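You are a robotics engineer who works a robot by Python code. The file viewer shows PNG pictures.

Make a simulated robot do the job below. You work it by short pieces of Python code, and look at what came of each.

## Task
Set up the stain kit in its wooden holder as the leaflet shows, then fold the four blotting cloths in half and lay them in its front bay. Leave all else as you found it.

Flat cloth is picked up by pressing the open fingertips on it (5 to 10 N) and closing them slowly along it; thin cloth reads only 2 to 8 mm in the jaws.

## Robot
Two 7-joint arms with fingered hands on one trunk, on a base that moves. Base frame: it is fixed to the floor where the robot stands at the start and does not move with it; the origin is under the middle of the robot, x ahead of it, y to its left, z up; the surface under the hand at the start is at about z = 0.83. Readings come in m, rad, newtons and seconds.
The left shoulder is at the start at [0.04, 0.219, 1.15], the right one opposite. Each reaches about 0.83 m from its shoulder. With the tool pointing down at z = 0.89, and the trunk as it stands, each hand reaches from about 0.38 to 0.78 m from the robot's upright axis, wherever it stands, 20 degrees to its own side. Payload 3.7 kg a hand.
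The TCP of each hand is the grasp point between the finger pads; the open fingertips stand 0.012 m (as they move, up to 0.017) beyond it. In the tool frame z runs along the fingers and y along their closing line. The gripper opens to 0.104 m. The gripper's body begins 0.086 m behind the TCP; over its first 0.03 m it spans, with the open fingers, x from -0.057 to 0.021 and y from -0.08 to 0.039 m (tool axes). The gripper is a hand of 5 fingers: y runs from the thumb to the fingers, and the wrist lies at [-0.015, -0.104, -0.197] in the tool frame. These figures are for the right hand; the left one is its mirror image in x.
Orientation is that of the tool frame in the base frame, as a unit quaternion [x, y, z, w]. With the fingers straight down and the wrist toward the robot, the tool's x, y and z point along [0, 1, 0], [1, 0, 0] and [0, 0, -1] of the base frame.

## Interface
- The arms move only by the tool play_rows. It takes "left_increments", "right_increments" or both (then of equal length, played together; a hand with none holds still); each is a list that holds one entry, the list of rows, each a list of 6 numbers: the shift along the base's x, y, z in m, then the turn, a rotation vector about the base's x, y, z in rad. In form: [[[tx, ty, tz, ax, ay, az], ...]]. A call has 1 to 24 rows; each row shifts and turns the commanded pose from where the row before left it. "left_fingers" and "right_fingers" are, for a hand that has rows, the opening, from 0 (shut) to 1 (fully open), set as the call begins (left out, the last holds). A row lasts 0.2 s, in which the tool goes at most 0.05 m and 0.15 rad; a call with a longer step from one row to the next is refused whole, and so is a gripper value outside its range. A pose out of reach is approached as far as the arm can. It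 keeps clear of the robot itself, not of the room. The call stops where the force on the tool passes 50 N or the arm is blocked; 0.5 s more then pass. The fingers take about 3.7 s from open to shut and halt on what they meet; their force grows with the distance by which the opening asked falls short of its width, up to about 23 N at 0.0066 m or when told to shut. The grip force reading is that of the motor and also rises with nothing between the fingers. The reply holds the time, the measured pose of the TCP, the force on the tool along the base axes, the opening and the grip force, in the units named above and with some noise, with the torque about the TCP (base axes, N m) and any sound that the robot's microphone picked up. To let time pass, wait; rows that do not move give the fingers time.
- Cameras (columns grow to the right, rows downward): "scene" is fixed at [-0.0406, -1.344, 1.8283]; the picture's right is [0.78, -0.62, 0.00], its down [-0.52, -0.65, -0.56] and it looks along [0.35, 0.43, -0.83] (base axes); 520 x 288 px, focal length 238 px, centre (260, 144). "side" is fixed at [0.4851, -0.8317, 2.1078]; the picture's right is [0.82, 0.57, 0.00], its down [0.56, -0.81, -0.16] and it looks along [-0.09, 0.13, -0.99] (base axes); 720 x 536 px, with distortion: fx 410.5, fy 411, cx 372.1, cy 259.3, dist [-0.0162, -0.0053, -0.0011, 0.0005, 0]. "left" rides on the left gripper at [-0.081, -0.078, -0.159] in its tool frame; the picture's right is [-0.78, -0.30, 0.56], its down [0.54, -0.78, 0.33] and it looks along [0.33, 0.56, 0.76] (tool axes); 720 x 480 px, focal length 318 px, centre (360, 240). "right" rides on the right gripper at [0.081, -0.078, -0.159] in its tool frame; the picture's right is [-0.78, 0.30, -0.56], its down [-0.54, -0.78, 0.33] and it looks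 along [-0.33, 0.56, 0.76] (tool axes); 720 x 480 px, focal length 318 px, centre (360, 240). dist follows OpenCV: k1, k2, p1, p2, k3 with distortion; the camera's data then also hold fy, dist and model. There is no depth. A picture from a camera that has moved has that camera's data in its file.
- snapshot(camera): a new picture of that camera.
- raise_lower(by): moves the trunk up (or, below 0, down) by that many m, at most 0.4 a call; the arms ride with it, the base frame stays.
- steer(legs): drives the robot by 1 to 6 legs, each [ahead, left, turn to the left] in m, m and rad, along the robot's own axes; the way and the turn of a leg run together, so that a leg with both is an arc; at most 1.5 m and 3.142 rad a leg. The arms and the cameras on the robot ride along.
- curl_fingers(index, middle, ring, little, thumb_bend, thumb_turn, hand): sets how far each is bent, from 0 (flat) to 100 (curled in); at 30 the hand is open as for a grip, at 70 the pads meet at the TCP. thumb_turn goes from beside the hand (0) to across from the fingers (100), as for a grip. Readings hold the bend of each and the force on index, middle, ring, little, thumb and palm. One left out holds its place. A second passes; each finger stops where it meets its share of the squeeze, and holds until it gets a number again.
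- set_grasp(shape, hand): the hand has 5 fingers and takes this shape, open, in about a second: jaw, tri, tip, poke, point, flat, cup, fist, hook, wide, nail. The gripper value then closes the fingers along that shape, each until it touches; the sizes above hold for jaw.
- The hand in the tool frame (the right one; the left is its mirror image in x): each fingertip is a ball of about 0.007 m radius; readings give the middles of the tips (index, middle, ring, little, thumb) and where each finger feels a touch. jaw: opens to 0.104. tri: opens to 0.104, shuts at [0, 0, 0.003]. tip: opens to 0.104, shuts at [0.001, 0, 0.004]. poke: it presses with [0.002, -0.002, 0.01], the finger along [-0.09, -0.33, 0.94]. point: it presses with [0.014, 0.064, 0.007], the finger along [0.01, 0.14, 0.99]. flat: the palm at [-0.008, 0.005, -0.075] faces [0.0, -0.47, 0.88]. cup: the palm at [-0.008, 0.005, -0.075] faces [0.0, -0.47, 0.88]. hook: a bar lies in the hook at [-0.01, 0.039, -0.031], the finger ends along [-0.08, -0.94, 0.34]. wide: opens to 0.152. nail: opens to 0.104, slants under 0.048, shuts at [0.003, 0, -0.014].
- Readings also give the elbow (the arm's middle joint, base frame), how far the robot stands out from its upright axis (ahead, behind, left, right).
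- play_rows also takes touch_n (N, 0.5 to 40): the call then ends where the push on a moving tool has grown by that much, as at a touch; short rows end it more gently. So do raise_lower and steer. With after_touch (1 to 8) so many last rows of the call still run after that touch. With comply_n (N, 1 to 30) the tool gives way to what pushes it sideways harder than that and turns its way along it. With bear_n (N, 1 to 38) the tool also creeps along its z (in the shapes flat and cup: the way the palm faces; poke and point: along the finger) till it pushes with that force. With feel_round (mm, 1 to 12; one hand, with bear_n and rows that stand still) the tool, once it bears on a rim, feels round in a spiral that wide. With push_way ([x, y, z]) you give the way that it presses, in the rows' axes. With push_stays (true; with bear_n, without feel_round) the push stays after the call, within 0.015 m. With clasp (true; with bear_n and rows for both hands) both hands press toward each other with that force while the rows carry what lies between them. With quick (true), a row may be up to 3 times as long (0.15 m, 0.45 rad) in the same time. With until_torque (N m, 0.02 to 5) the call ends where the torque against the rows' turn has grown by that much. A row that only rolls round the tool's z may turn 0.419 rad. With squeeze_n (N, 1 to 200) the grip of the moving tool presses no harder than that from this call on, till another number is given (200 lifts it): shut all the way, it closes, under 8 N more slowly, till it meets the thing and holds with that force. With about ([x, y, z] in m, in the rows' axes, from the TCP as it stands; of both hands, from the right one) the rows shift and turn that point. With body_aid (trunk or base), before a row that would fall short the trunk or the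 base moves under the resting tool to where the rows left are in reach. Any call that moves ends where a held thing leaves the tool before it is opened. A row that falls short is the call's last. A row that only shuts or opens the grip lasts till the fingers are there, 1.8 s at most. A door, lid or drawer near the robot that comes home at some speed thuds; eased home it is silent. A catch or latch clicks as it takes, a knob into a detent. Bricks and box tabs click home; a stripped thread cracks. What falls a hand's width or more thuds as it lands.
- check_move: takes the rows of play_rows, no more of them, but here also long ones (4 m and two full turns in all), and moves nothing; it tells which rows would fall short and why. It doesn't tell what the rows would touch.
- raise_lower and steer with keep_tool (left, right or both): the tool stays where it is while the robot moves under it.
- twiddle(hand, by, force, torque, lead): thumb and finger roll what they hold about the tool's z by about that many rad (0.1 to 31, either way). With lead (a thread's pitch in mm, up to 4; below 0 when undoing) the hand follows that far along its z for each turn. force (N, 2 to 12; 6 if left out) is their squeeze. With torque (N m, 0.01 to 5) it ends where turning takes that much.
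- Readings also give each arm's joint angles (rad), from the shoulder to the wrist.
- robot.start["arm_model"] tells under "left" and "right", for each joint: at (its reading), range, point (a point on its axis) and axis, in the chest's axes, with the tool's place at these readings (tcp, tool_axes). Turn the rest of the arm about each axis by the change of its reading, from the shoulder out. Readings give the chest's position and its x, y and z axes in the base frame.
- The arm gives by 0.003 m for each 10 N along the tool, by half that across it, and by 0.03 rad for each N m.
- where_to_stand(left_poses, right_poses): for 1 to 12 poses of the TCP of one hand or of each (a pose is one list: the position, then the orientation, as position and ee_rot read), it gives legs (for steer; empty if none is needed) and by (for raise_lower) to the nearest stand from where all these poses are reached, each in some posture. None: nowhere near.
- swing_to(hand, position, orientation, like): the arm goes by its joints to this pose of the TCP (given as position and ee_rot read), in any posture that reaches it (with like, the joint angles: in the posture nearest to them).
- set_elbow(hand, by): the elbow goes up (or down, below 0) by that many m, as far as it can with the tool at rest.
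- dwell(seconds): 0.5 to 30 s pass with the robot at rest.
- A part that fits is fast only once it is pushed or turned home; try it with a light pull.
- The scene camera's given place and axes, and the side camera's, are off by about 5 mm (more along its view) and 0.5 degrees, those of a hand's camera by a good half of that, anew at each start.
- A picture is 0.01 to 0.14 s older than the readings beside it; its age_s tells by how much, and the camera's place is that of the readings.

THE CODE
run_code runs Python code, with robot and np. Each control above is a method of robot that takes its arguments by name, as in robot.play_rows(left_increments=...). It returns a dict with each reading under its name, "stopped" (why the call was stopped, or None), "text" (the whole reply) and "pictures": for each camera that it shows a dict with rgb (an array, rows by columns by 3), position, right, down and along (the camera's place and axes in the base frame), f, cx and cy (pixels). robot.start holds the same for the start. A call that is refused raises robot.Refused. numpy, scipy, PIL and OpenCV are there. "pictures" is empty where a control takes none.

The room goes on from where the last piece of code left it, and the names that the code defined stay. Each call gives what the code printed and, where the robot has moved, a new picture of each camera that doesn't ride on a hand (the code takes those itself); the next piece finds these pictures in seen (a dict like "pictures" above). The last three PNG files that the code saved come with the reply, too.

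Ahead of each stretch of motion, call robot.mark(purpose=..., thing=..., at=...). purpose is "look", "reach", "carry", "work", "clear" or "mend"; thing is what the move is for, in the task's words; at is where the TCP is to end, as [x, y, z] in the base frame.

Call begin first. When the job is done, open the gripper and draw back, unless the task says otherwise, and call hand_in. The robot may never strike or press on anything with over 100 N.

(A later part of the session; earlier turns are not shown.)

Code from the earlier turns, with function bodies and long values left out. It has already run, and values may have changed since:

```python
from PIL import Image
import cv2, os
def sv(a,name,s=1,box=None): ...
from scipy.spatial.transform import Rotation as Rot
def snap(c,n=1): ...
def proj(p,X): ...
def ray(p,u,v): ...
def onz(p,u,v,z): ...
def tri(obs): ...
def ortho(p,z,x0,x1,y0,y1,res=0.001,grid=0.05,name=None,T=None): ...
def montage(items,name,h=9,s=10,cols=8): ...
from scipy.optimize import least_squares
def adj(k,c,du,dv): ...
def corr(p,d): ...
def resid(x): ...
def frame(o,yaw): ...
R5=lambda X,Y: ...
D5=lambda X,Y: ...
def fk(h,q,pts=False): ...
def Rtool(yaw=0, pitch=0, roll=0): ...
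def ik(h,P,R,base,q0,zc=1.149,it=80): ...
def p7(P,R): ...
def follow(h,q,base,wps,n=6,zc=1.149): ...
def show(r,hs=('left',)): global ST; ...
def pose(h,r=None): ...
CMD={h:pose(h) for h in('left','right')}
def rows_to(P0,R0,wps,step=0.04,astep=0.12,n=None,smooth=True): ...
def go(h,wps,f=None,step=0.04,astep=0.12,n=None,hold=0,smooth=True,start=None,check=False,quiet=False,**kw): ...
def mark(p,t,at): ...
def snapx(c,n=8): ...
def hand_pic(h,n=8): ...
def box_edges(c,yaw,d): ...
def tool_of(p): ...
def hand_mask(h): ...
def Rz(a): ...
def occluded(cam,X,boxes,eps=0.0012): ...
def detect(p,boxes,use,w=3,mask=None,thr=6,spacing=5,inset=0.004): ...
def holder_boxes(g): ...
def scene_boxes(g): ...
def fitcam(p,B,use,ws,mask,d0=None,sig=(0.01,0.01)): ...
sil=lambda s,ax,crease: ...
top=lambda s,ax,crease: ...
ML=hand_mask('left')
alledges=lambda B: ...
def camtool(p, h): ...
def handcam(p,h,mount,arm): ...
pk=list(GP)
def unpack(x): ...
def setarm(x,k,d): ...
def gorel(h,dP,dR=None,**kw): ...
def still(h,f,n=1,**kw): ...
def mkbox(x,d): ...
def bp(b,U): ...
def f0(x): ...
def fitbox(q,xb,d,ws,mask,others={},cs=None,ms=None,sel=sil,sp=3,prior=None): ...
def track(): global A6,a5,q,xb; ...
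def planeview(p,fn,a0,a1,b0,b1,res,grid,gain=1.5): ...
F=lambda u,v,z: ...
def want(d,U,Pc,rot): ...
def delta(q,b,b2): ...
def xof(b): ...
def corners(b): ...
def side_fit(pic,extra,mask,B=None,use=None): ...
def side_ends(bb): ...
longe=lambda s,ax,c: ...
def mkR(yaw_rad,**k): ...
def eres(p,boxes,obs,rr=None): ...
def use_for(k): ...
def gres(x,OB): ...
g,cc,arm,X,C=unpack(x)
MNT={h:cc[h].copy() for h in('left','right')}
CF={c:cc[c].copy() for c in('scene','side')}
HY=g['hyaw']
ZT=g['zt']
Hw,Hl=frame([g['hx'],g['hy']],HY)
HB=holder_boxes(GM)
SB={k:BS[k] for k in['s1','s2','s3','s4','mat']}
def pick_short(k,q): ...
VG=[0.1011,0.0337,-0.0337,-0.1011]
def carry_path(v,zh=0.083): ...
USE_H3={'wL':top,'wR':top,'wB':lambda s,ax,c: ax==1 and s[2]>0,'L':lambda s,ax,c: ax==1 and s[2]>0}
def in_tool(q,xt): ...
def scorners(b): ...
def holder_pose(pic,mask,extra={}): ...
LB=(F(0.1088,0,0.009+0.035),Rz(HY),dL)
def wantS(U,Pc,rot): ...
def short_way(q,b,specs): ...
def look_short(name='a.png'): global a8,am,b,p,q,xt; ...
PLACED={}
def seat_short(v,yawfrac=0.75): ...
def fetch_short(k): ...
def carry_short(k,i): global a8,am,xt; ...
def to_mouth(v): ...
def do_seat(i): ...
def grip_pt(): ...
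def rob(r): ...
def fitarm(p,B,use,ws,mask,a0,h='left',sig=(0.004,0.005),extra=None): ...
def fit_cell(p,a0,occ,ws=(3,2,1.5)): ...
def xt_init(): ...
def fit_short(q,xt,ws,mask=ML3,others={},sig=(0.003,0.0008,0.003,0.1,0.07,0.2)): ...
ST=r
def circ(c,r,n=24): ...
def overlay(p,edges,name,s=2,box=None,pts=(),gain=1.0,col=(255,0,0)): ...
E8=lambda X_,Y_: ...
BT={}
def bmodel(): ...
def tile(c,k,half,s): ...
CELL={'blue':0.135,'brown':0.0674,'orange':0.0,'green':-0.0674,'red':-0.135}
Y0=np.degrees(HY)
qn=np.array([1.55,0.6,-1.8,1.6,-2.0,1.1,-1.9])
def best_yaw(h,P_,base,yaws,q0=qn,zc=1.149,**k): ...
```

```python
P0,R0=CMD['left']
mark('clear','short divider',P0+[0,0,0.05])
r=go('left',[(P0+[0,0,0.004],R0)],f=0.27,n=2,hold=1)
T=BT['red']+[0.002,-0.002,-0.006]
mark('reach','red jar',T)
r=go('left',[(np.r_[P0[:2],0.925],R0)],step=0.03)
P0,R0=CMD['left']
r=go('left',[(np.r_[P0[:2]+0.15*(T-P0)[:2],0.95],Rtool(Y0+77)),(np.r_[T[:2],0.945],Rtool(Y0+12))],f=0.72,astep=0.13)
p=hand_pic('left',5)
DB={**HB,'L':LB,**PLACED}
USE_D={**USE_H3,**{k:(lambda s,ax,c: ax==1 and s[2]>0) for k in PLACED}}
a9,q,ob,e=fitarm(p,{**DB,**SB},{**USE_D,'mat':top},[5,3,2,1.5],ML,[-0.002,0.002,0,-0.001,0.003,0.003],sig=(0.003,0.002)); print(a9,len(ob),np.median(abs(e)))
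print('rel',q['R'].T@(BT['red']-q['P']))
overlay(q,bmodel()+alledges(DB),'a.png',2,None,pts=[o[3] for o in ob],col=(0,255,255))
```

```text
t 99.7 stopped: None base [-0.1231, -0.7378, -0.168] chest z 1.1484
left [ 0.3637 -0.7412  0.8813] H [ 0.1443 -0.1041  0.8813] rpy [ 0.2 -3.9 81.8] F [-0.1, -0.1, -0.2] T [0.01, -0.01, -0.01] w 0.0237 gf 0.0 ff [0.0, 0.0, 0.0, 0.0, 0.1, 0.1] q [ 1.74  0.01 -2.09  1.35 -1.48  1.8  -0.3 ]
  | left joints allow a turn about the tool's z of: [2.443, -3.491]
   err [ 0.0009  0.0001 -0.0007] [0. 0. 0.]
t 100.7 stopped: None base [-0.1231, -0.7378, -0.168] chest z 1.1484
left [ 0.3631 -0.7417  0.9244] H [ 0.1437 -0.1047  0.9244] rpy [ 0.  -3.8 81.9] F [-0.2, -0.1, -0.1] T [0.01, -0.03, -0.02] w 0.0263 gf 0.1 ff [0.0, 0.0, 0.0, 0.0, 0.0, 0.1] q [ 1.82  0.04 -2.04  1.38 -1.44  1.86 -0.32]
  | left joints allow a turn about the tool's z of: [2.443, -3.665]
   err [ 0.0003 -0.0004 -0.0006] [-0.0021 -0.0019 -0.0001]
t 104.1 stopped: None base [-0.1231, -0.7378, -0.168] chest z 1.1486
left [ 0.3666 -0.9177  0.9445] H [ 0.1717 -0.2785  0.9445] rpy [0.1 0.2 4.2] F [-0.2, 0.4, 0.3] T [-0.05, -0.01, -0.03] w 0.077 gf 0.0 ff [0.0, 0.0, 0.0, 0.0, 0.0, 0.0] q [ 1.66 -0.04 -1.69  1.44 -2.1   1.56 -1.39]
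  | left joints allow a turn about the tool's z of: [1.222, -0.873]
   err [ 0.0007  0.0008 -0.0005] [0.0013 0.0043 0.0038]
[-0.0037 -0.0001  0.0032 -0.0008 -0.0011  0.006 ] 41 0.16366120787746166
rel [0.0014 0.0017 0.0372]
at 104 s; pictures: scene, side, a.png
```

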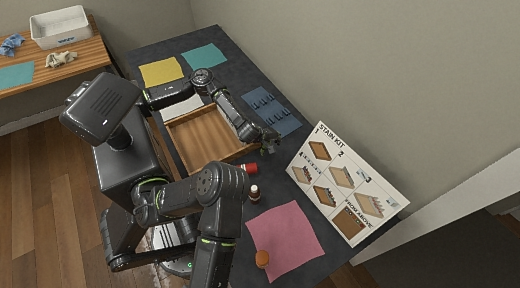

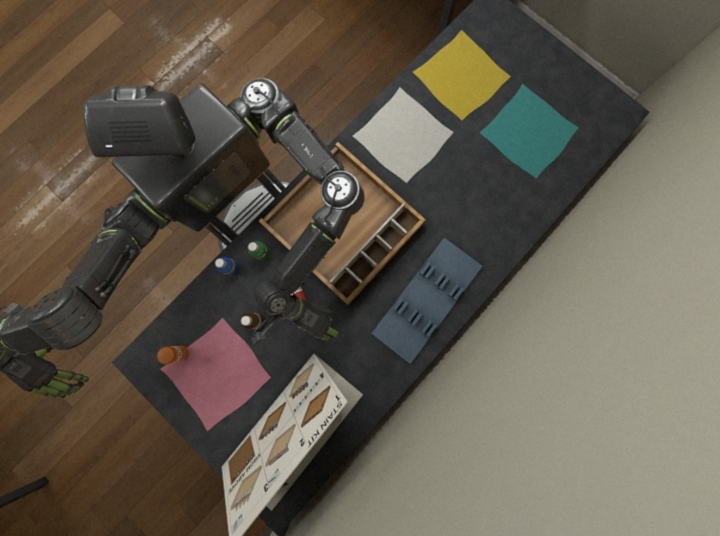

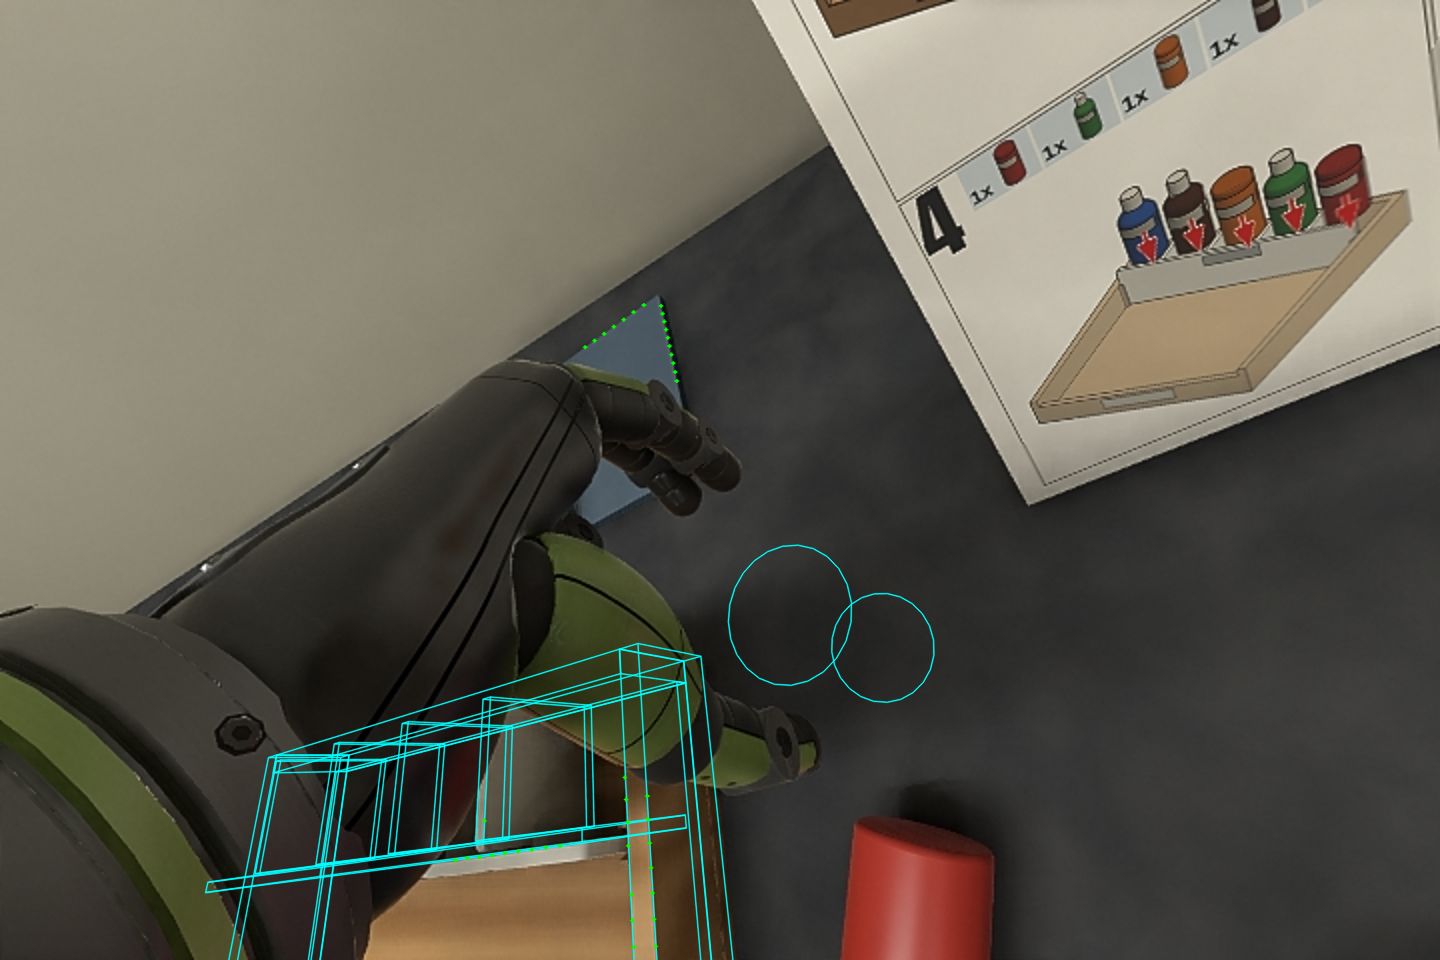

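```python
print(ST['text'])
sc=corr(snap('scene',16),CF['scene']); sd=corr(snap('side',16),CF['side'])
sv(np.clip(sc['rgb']*1.3,0,255),'a.png',10,(205,120,315,220)); sv(np.clip(sd['rgb']*1.3,0,255),'b.png',9,(225,240,365,365))
rp=hand_pic('right',6); sv(rp['rgb'],'c.png',1.5)
```

```text
time: 104.1
left_position: [0.3666, -0.9177, 0.9445]
left_ee_rot: [0.681, 0.733, -0.001, -0.002]
left_wrist_force: [-0.2, 0.4, 0.3]
left_wrist_torque: [-0.05, -0.01, -0.03]
left_grip_width: 0.077
left_grip_force: 0.0
left_shape: tri
left_bend: [42.0, 41.0, 95.0, 96.0, 40.0, 99.0]
left_finger forces: [0.0, 0.0, 0.0, 0.0, 0.0, 0.0]
left_fingertips: [[-0.009, 0.0444, 0.004], [0.0093, 0.044, 0.0038], [0.0254, -0.0075, -0.0555], [0.0355, -0.0078, -0.0624], [0.0002, -0.0448, 0.0028]]
left_joint angles: [1.658, -0.045, -1.693, 1.435, -2.103, 1.564, -1.391]
left_elbow: [0.2601, -0.6158, 1.1739]
right_position: [-0.0642, -1.324, 1.0881]
right_ee_rot: [0.766, 0.643, 0.003, -0.003]
right_wrist_force: [0.0, -0.2, 0.0]
right_wrist_torque: [0.04, 0.01, 0.03]
right_grip_width: 0.1036
right_grip_force: 0.1
right_shape: jaw
right_bend: [30.0, 30.0, 30.0, 30.0, 30.0, 97.0]
right_finger forces: [0.0, 0.1, 0.0, 0.1, 0.1, 0.0]
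right_fingertips: [[0.006, 0.0578, 0.0024], [-0.011, 0.0588, 0.0042], [-0.0285, 0.0592, 0.0], [-0.0424, 0.0568, -0.0194], [0.0, -0.0586, 0.0021]]
right_joint angles: [2.452, 0.391, 1.299, 1.902, 1.306, 1.67, 0.813]
right_elbow: [0.0341, -1.128, 1.3729]
left joints allow a turn about the tool's z of: [1.222, -0.873]
trunk travel left (down, up): [-0.386, 0.085]
robot x, y, heading: [-0.1231, -0.7378, -0.168]
stands out: [0.58, 0.35, 0.27, 0.64]
chest position: [-0.1196, -0.7414, 1.1486]
chest axes: [[0.9857, -0.1684, -0.0015], [0.1684, 0.9857, 0.0023], [0.0011, -0.0026, 1.0]]
at 104 s; pictures: a.png, b.png, c.png
```

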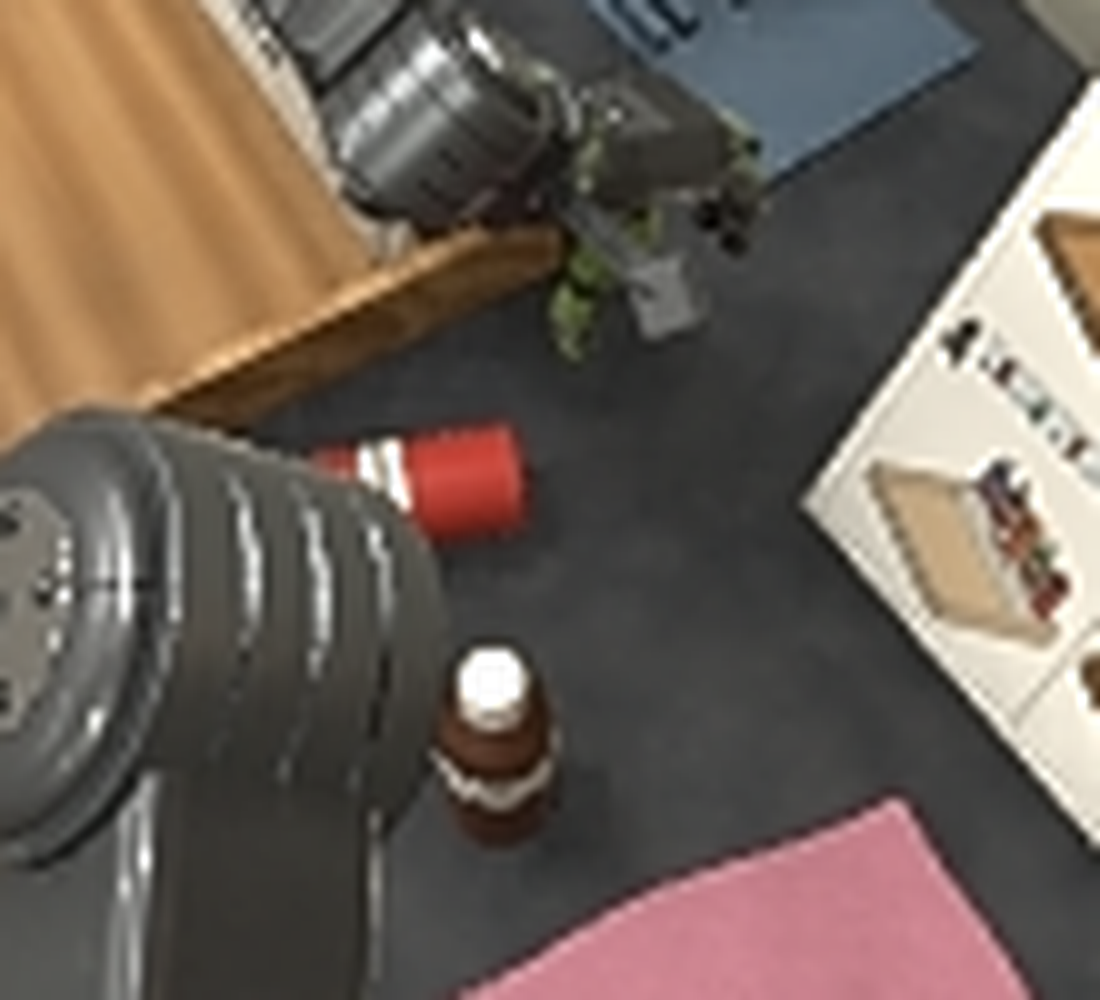

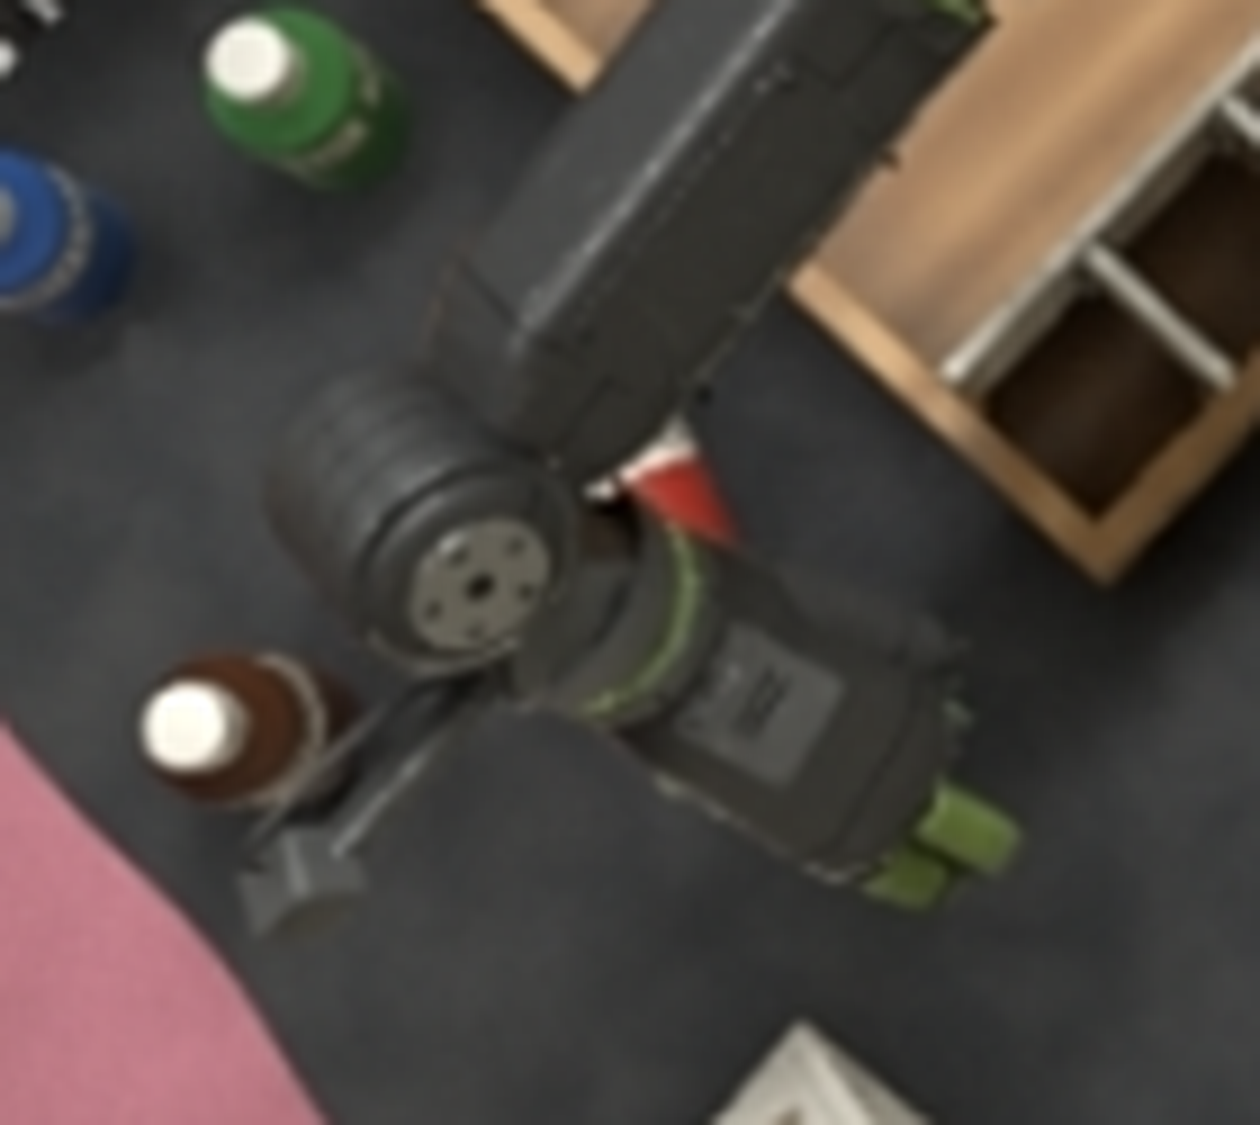

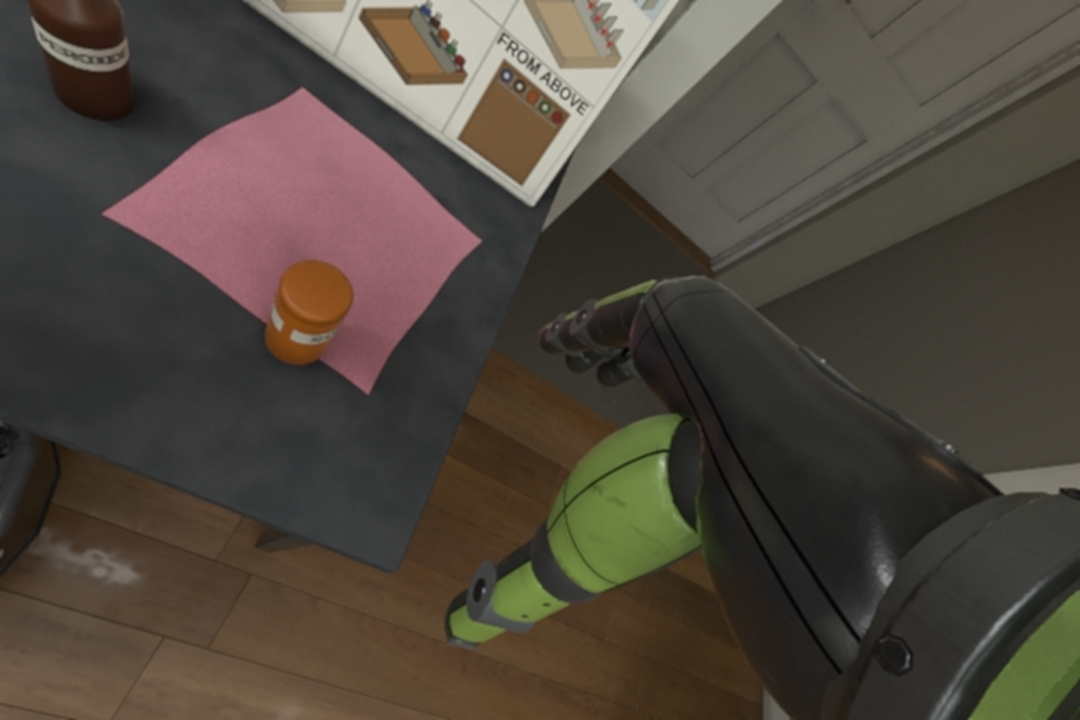

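```python
def legto(u,v,hd):
    x,y,th=ST['robot x, y, heading']; T=Hw([u,v,0]); dth=HY+np.radians(hd)-th
    d=Rz(-th-dth/2)@np.array([T[0]-x,T[1]-y,0])/(np.sinc(dth/2/np.pi))
    return [float(d[0]),float(d[1]),float(dth)]
def drive(legs,**kw):
    old={h:(pose(h),CMD[h]) for h in('left','right')}
    r=robot.steer(legs=legs,**kw); r2=robot.dwell(seconds=0.5) if False else r
    show(r,('left','right')); print('   base in H',Hl([*r['robot x, y, heading'][:2],0])[:2],np.degrees(r['robot x, y, heading'][2]-HY).round(1))
    for h in('left','right'): CMD[h]=pose(h)
    return r
# lying jar from the hand and scene pictures
def cyl_res(cam,uv,c,a,r):
    d=ray(cam,*uv); n=np.cross(d,a); return abs((c-cam['position'])@n)/np.linalg.norm(n)-r
def jar_f(x):
    a=np.array([np.cos(x[2]),np.sin(x[2]),0]); c=np.array([x[0],x[1],ZT+0.0247])
    rr=[cyl_res(q,uv,c,a,0.0247) for uv in[(425.5,420),(420.5,478),(496.5,435),(495.5,478)]]+[cyl_res(sc,(205+X_/10,120+Y_/10),c,a,0.0247) for X_,Y_ in[(320,451),(500,424),(450,540),(510,535)]]
    e=onz(q,462,414,ZT+0.0494); rr.append((e-c)@a-0.001)
    return np.array(rr)
s=least_squares(jar_f,[0.29,-0.9,2.7]); print(s.x,np.degrees(s.x[2]),s.fun)
JA=np.array([np.cos(s.x[2]),np.sin(s.x[2]),0]); JB=np.array([s.x[0],s.x[1],ZT+0.0247]); print('bottom',Hl(JB),'lid',Hl(JB+0.092*JA))
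mark('reach','orange jar',BT['orange'])
r=gorel('left',[0,0,0.04],step=0.03)
drive([legto(-0.55,-0.33,-15)])
sd=corr(snap('side',16),CF['side']); sv(np.clip(sd['rgb']*1.3,0,255),'b.png',9,(225,240,365,365))
p=hand_pic('left',5); sv(p['rgb'],'a.png',1.5)
```

```text
[ 0.2956 -0.916   2.6137] 149.75371856208656 [-0.0006 -0.0025  0.0009  0.0023  0.0015  0.0027 -0.0021 -0.0005 -0.    ]
bottom [ 0.1012 -0.2867  0.8444] lid [ 0.016  -0.2519  0.8444]
t 105.0 stopped: None base [-0.1231, -0.7378, -0.168] chest z 1.1492
left [ 0.3662 -0.9176  0.985 ] H [ 0.1713 -0.2785  0.985 ] rpy [0.1 0.2 4.2] F [-0.2, 0.2, -0.2] T [-0.03, -0.04, -0.02] w 0.077 gf 0.1 ff [0.1, 0.0, 0.0, 0.0, 0.0, 0.0] q [ 1.7  -0.04 -1.61  1.43 -2.07  1.63 -1.44]
  | left joints allow a turn about the tool's z of: [1.222, -0.873]
   err [0.0003 0.0009 0.    ] [0.0013 0.0043 0.0038]
t 107.5 stopped: None base [-0.3539, -0.8687, -0.404] chest z 1.1491
left [ 0.0783 -1.1566  0.985 ] H [-0.0805 -0.5552  0.985 ] rpy [ 0.1  0.2 -9.3] F [0.2, 0.3, 0.3] T [-0.05, 0.04, -0.03] w 0.077 gf 0.0 ff [0.1, 0.1, 0.1, 0.0, 0.0, 0.1] q [ 1.7  -0.04 -1.61  1.43 -2.07  1.63 -1.44]
right [-0.4355 -1.4509  1.0881] H [-0.5483 -0.9182  1.0881] rpy [  0.6  -0.1 -23.5] F [-0.3, -0.5, -0.4] T [0.07, -0.07, 0.05] w 0.1036 gf 0.1 ff [0.1, 0.0, 0.1, 0.0, 0.1, 0.0] q [2.45 0.39 1.3  1.9  1.31 1.67 0.81]
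   base in H [-0.5486 -0.3303] -15.1
at 107 s; pictures: scene, side, b.png, a.png
```

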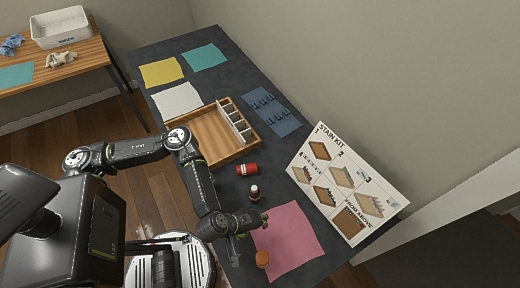

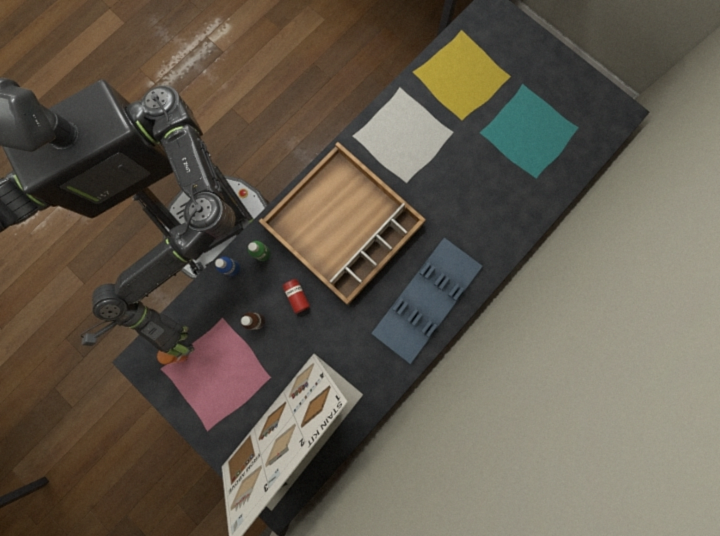

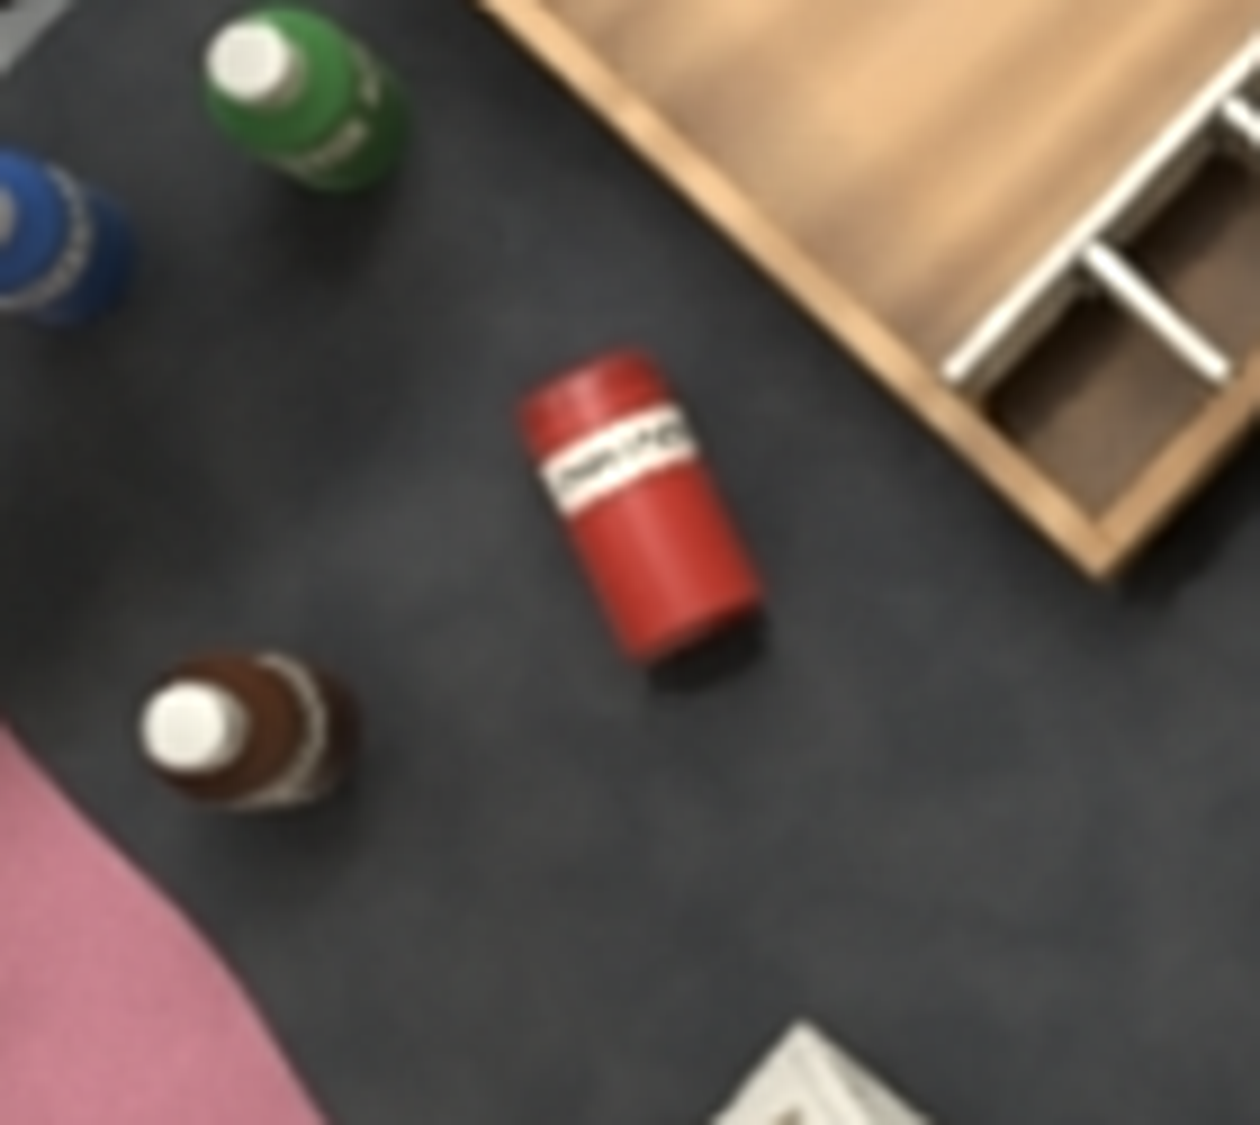

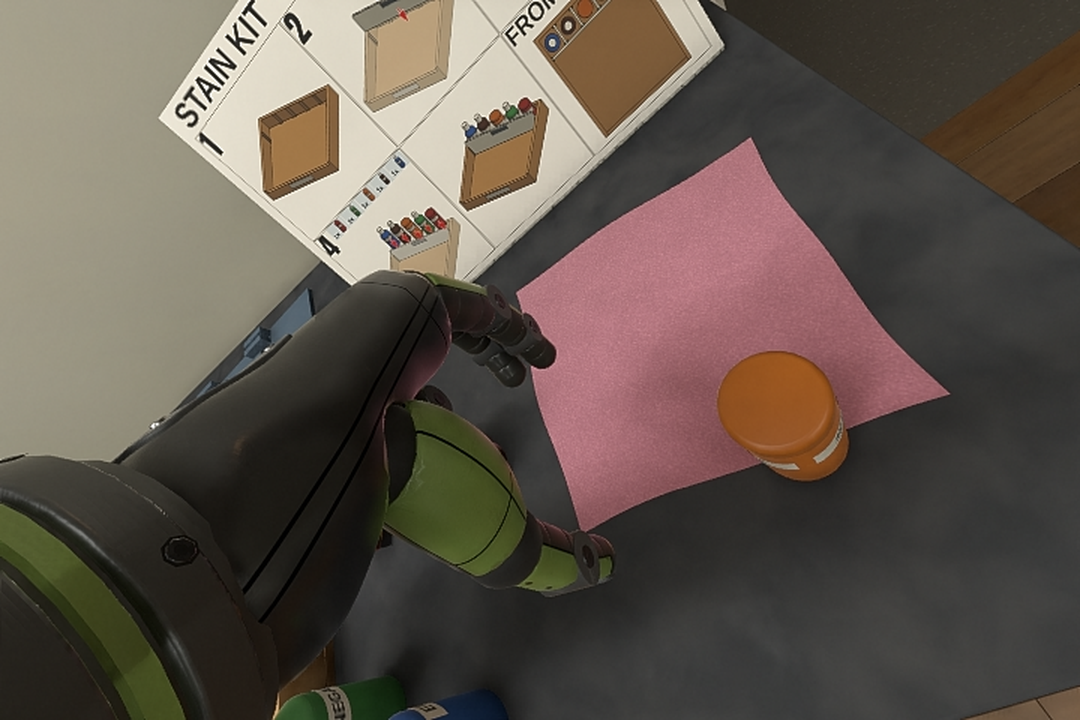

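```python
XP=dict(zip(pk,X))
def fit_pts(p,pp,a0=np.zeros(6),h='left',sig=(0.003,0.003)):
    s=least_squares(lambda a:np.r_[np.concatenate([(proj(handcam(p,h,MNT[h],a),X_)-uv)/0.7 for X_,uv in pp]),(a-a0)[:3]/sig[0],(a-a0)[3:]/sig[1]],a0,x_scale=0.01)
    return s.x,handcam(p,h,MNT[h],s.x),s.fun[:-6]*0.7
a9,q,e=fit_pts(p,[(XP['pkBR'],(501,91)),(XP['pkFR'],(634,262.7)),(XP['pkFL'],(388,354.7)),(XP['pkBL'],(343.7,195.3)),(XP['lfTL'],(105.3,80))],np.array([-0.002,0.001,0.001,0,0.001,0.004])); print(a9,e.round(1))
sv(q['rgb'],'b.png',9,(465,220,580,330))
overlay(q,bmodel(),'a.png',9,(465,220,580,330),col=(0,255,255))
go('left',[(BT['orange']+[0,0,0.03],Rtool(Y0-32)),(BT['orange']+[0,0,-0.008],Rtool(Y0-32))],check=True)
```

```text
[0.0005 0.0026 0.0027 0.0039 0.0009 0.0019] [-0.2  0.4 -0.3 -0.4  0.1  1.2  0.  -0.5  0.4 -0.8]
7 every row is in reach
left fingertips at the last pose, as now bent (base frame): [[0.089, -1.266, 0.906], [0.101, -1.252, 0.906], [0.072, -1.207, 0.965], [0.078, -1.198, 0.972], [0.027, -1.202, 0.907]]
at 107 s; pictures: scene, side, b.png, a.png
```

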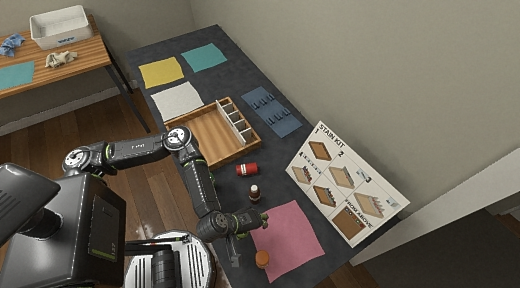

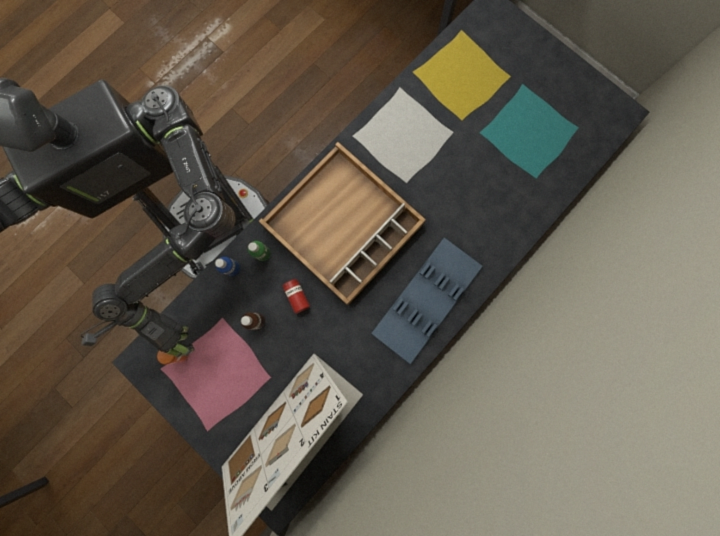

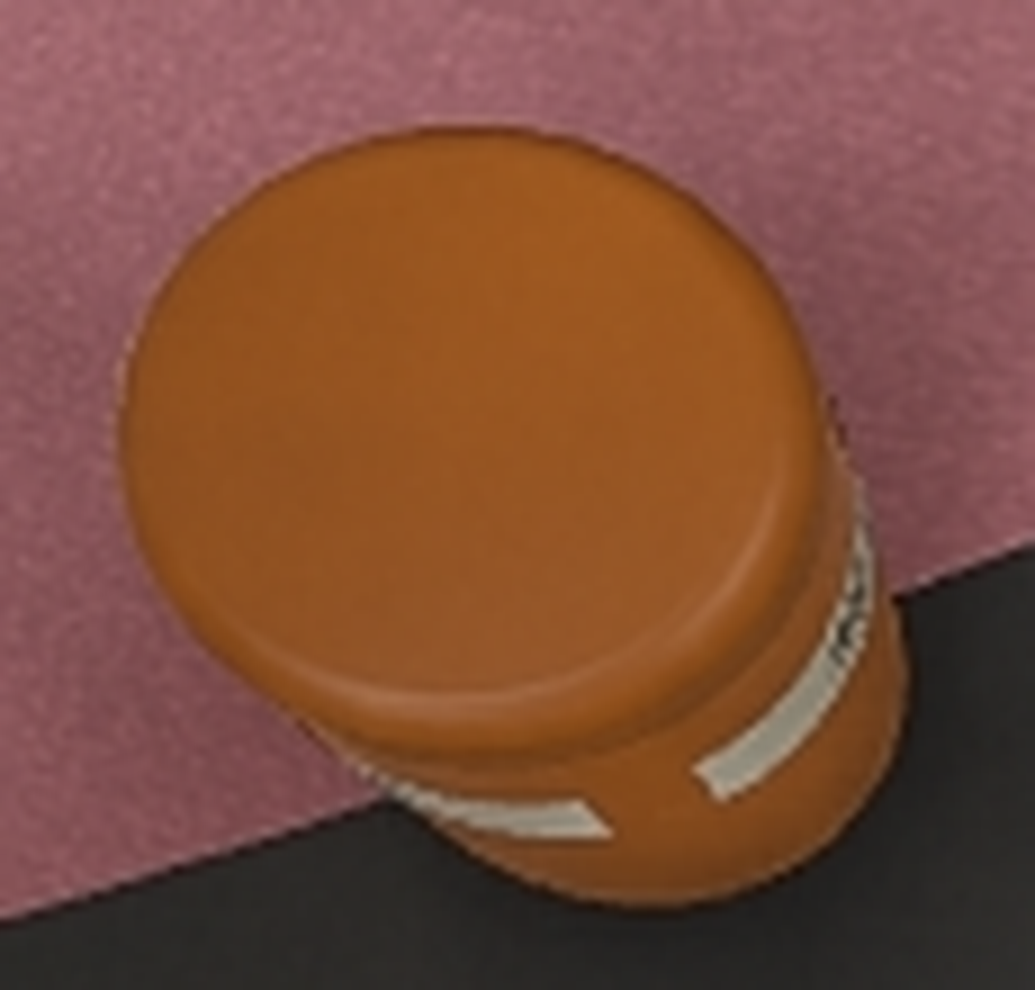

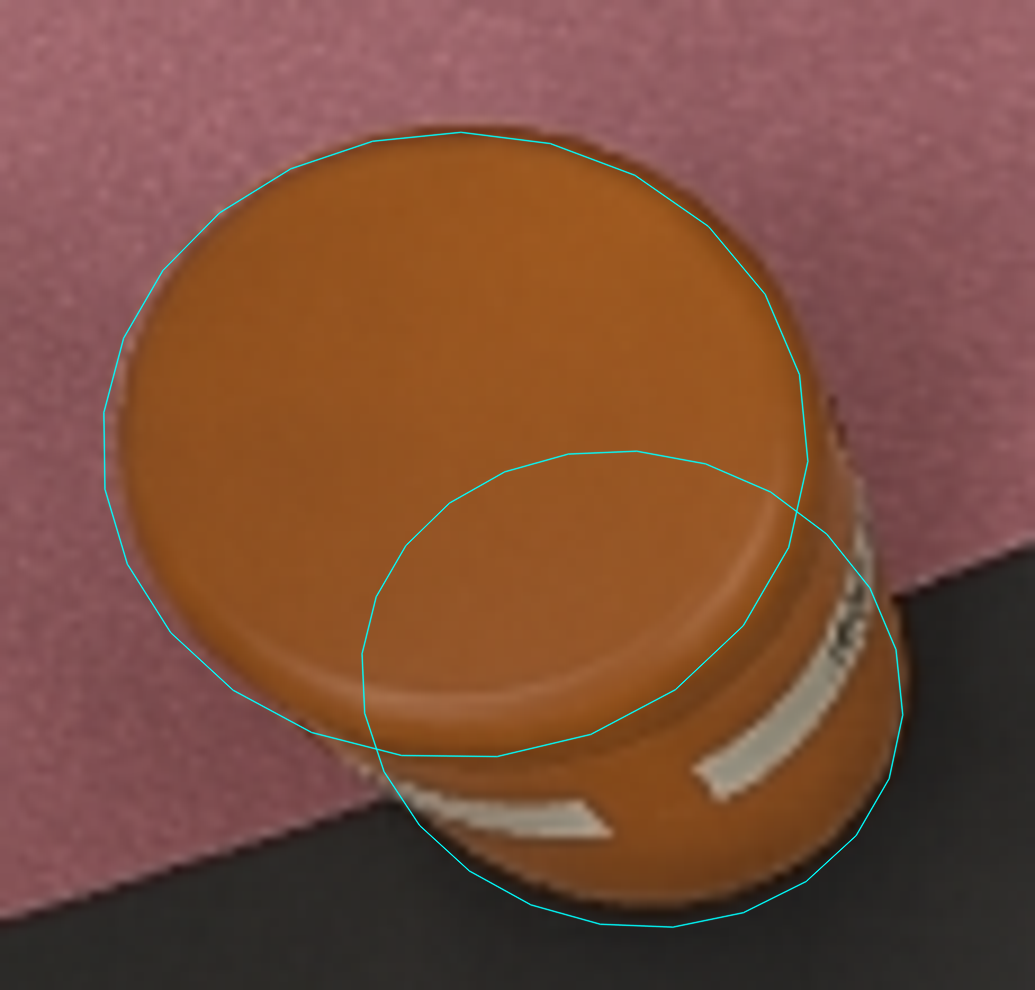

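```python
BT['orange']=BT['orange']+[0.0003,-0.001,0]
def grip_top(k,yaw,aoff,depth,f,via=(),sq=14,up=0.035):
    T=BT[k]-[0,0,depth]-aoff; R_=Rtool(Y0+yaw)
    mark('reach',k+(' jar' if k in('red','orange') else ' bottle'),T)
    r=go('left',list(via)+[(T+[0,0,up+0.012],R_),(T+[0,0,up-0.012],R_)],f=f,step=0.035)
    pp_=hand_pic('left',4); q_=handcam(pp_,'left',MNT['left'],np.r_[aoff,0,0.001,0.003])
    overlay(q_,bmodel(),'a.png',4,(280,170,560,420),col=(0,255,255))
    return T,R_
def finish_grip(T,R_,f=None,sq=14):
    r=go('left',[(T,R_)],step=0.02,f=f)
    r=still('left',0,squeeze_n=sq); print(r['left_fingertips'])
    if min(r['left_finger forces'][0],r['left_finger forces'][1],r['left_finger forces'][4])<0.2*sq: r=still('left',0,n=2); print(r['left_fingertips'])
    return r
T,R_=grip_top('orange',-32,np.array([0,0.0026,0.002]),0.007,0.66)
```

```text
t 109.3 stopped: None base [-0.3538, -0.8687, -0.404] chest z 1.1492
left [ 0.0618 -1.2338  0.9319] H [-0.0861 -0.634   0.9319] rpy [ -0.   -0.1 -40.1] F [-0.7, -0.2, 0.1] T [0.01, -0.09, 0.04] w 0.0696 gf 0.1 ff [0.1, 0.0, 0.0, 0.1, 0.0, 0.1] q [ 1.59 -0.13 -1.66  1.25 -2.13  1.21 -1.92]
  | left joints allow a turn about the tool's z of: [0.698, -0.698]
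   err [ 0.0002  0.0002 -0.0007] [-0.0018 -0.0008 -0.0016]
at 109 s; pictures: scene, side, a.png
```

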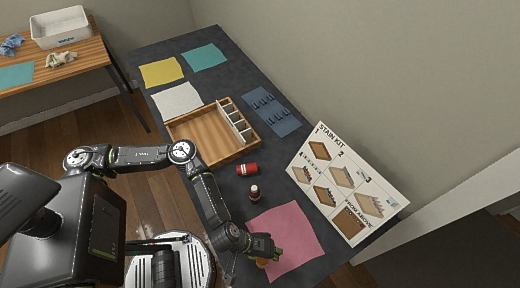

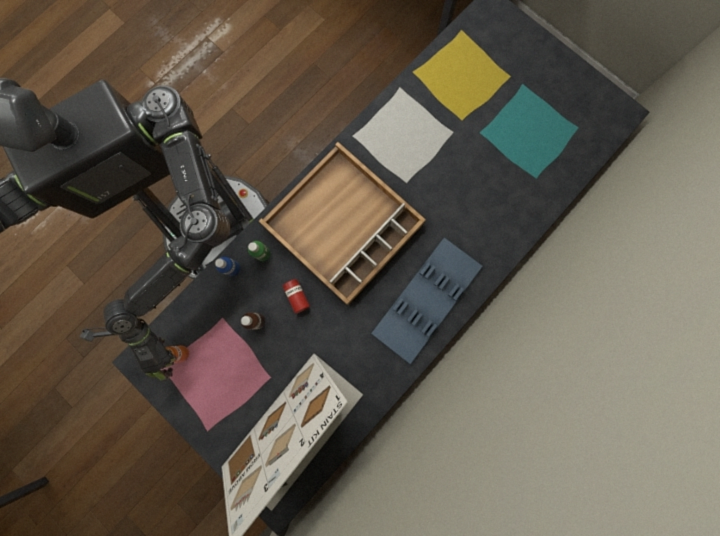

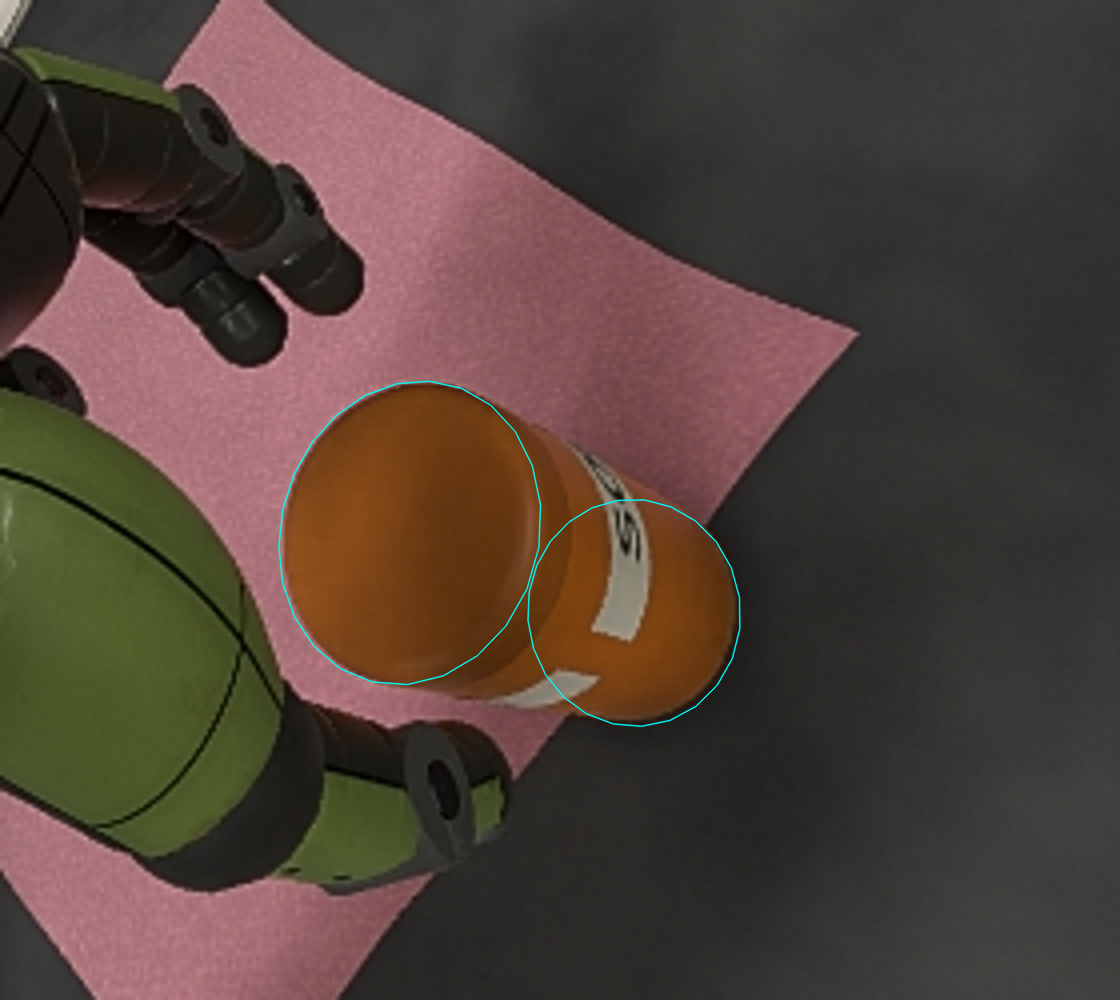

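```python
r=finish_grip(T,R_)
HB_={'orange':0.0975,'red':0.091,'green':0.1167,'blue':0.1133,'brown':0.1221}
def carry_way(k,depth,yaw,clear,aoff,mid=None):
    P0,R0=CMD['left']; hang=HB_[k]-depth
    T=F(0.1433,CELL[k],0.088+hang)-aoff; zt_=ZT+clear+hang
    y0=np.degrees(Rot.from_matrix(R0@Rtool().T).as_rotvec()[2]); y1=Y0+yaw
    pt=lambda s,z:(np.r_[P0[:2]+s*(T-P0)[:2],z],Rtool(y0+(y1-y0)*s))
    return [pt(0,P0[2]+0.025)]+[pt(s,ZT+c+hang) for s,c in mid]+[pt(1,T[2])]
W=carry_way('orange',0.007,18,0.14,np.array([-0.001,0.002,0.001]),[(0.05,0.09),(0.2,0.142),(0.5,0.142),(0.93,0.105)])
go('left',W,check=True)
```

```text
t 110.3 stopped: None base [-0.3538, -0.8687, -0.404] chest z 1.152
left [ 0.0614 -1.2341  0.9091] H [-0.0865 -0.6343  0.9091] rpy [ -0.   -0.1 -39.9] F [-0.2, 0.3, -0.1] T [-0.06, -0.04, -0.01] w 0.0696 gf 0.1 ff [0.0, 0.0, 0.0, 0.1, 0.1, 0.0] q [ 1.5  -0.13 -1.62  1.24 -2.23  1.23 -1.93]
  | left joints allow a turn about the tool's z of: [0.698, -0.698]
   err [-0.0002 -0.0001 -0.0005] [-0.0018 -0.0008  0.001 ]
t 112.2 stopped: None base [-0.3538, -0.8687, -0.404] chest z 1.152
left [ 0.0614 -1.234   0.909 ] H [-0.0865 -0.6342  0.909 ] rpy [  0.    0.  -39.9] F [-0.2, 0.4, 0.0] T [-0.04, -0.03, 0.0] w 0.0418 gf 14.1 ff [6.3, 6.9, 0.0, 0.1, 13.1, 0.0] q [ 1.5  -0.13 -1.62  1.24 -2.23  1.23 -1.93]
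  | left joints allow a turn about the tool's z of: [0.698, -0.698]
[[-0.0095, 0.0268, 0.0042], [0.0078, 0.0255, 0.003], [0.0246, -0.0071, -0.0593], [0.036, -0.0077, -0.0661], [-0.0003, -0.0307, 0.0027]]
20 every row is in reach
left fingertips at the last pose, as now bent (base frame): [[0.406, -0.644, 0.993], [0.402, -0.628, 0.994], [0.367, -0.617, 1.057], [0.364, -0.606, 1.063], [0.348, -0.645, 0.994]]
at 112 s; pictures: scene, side
```

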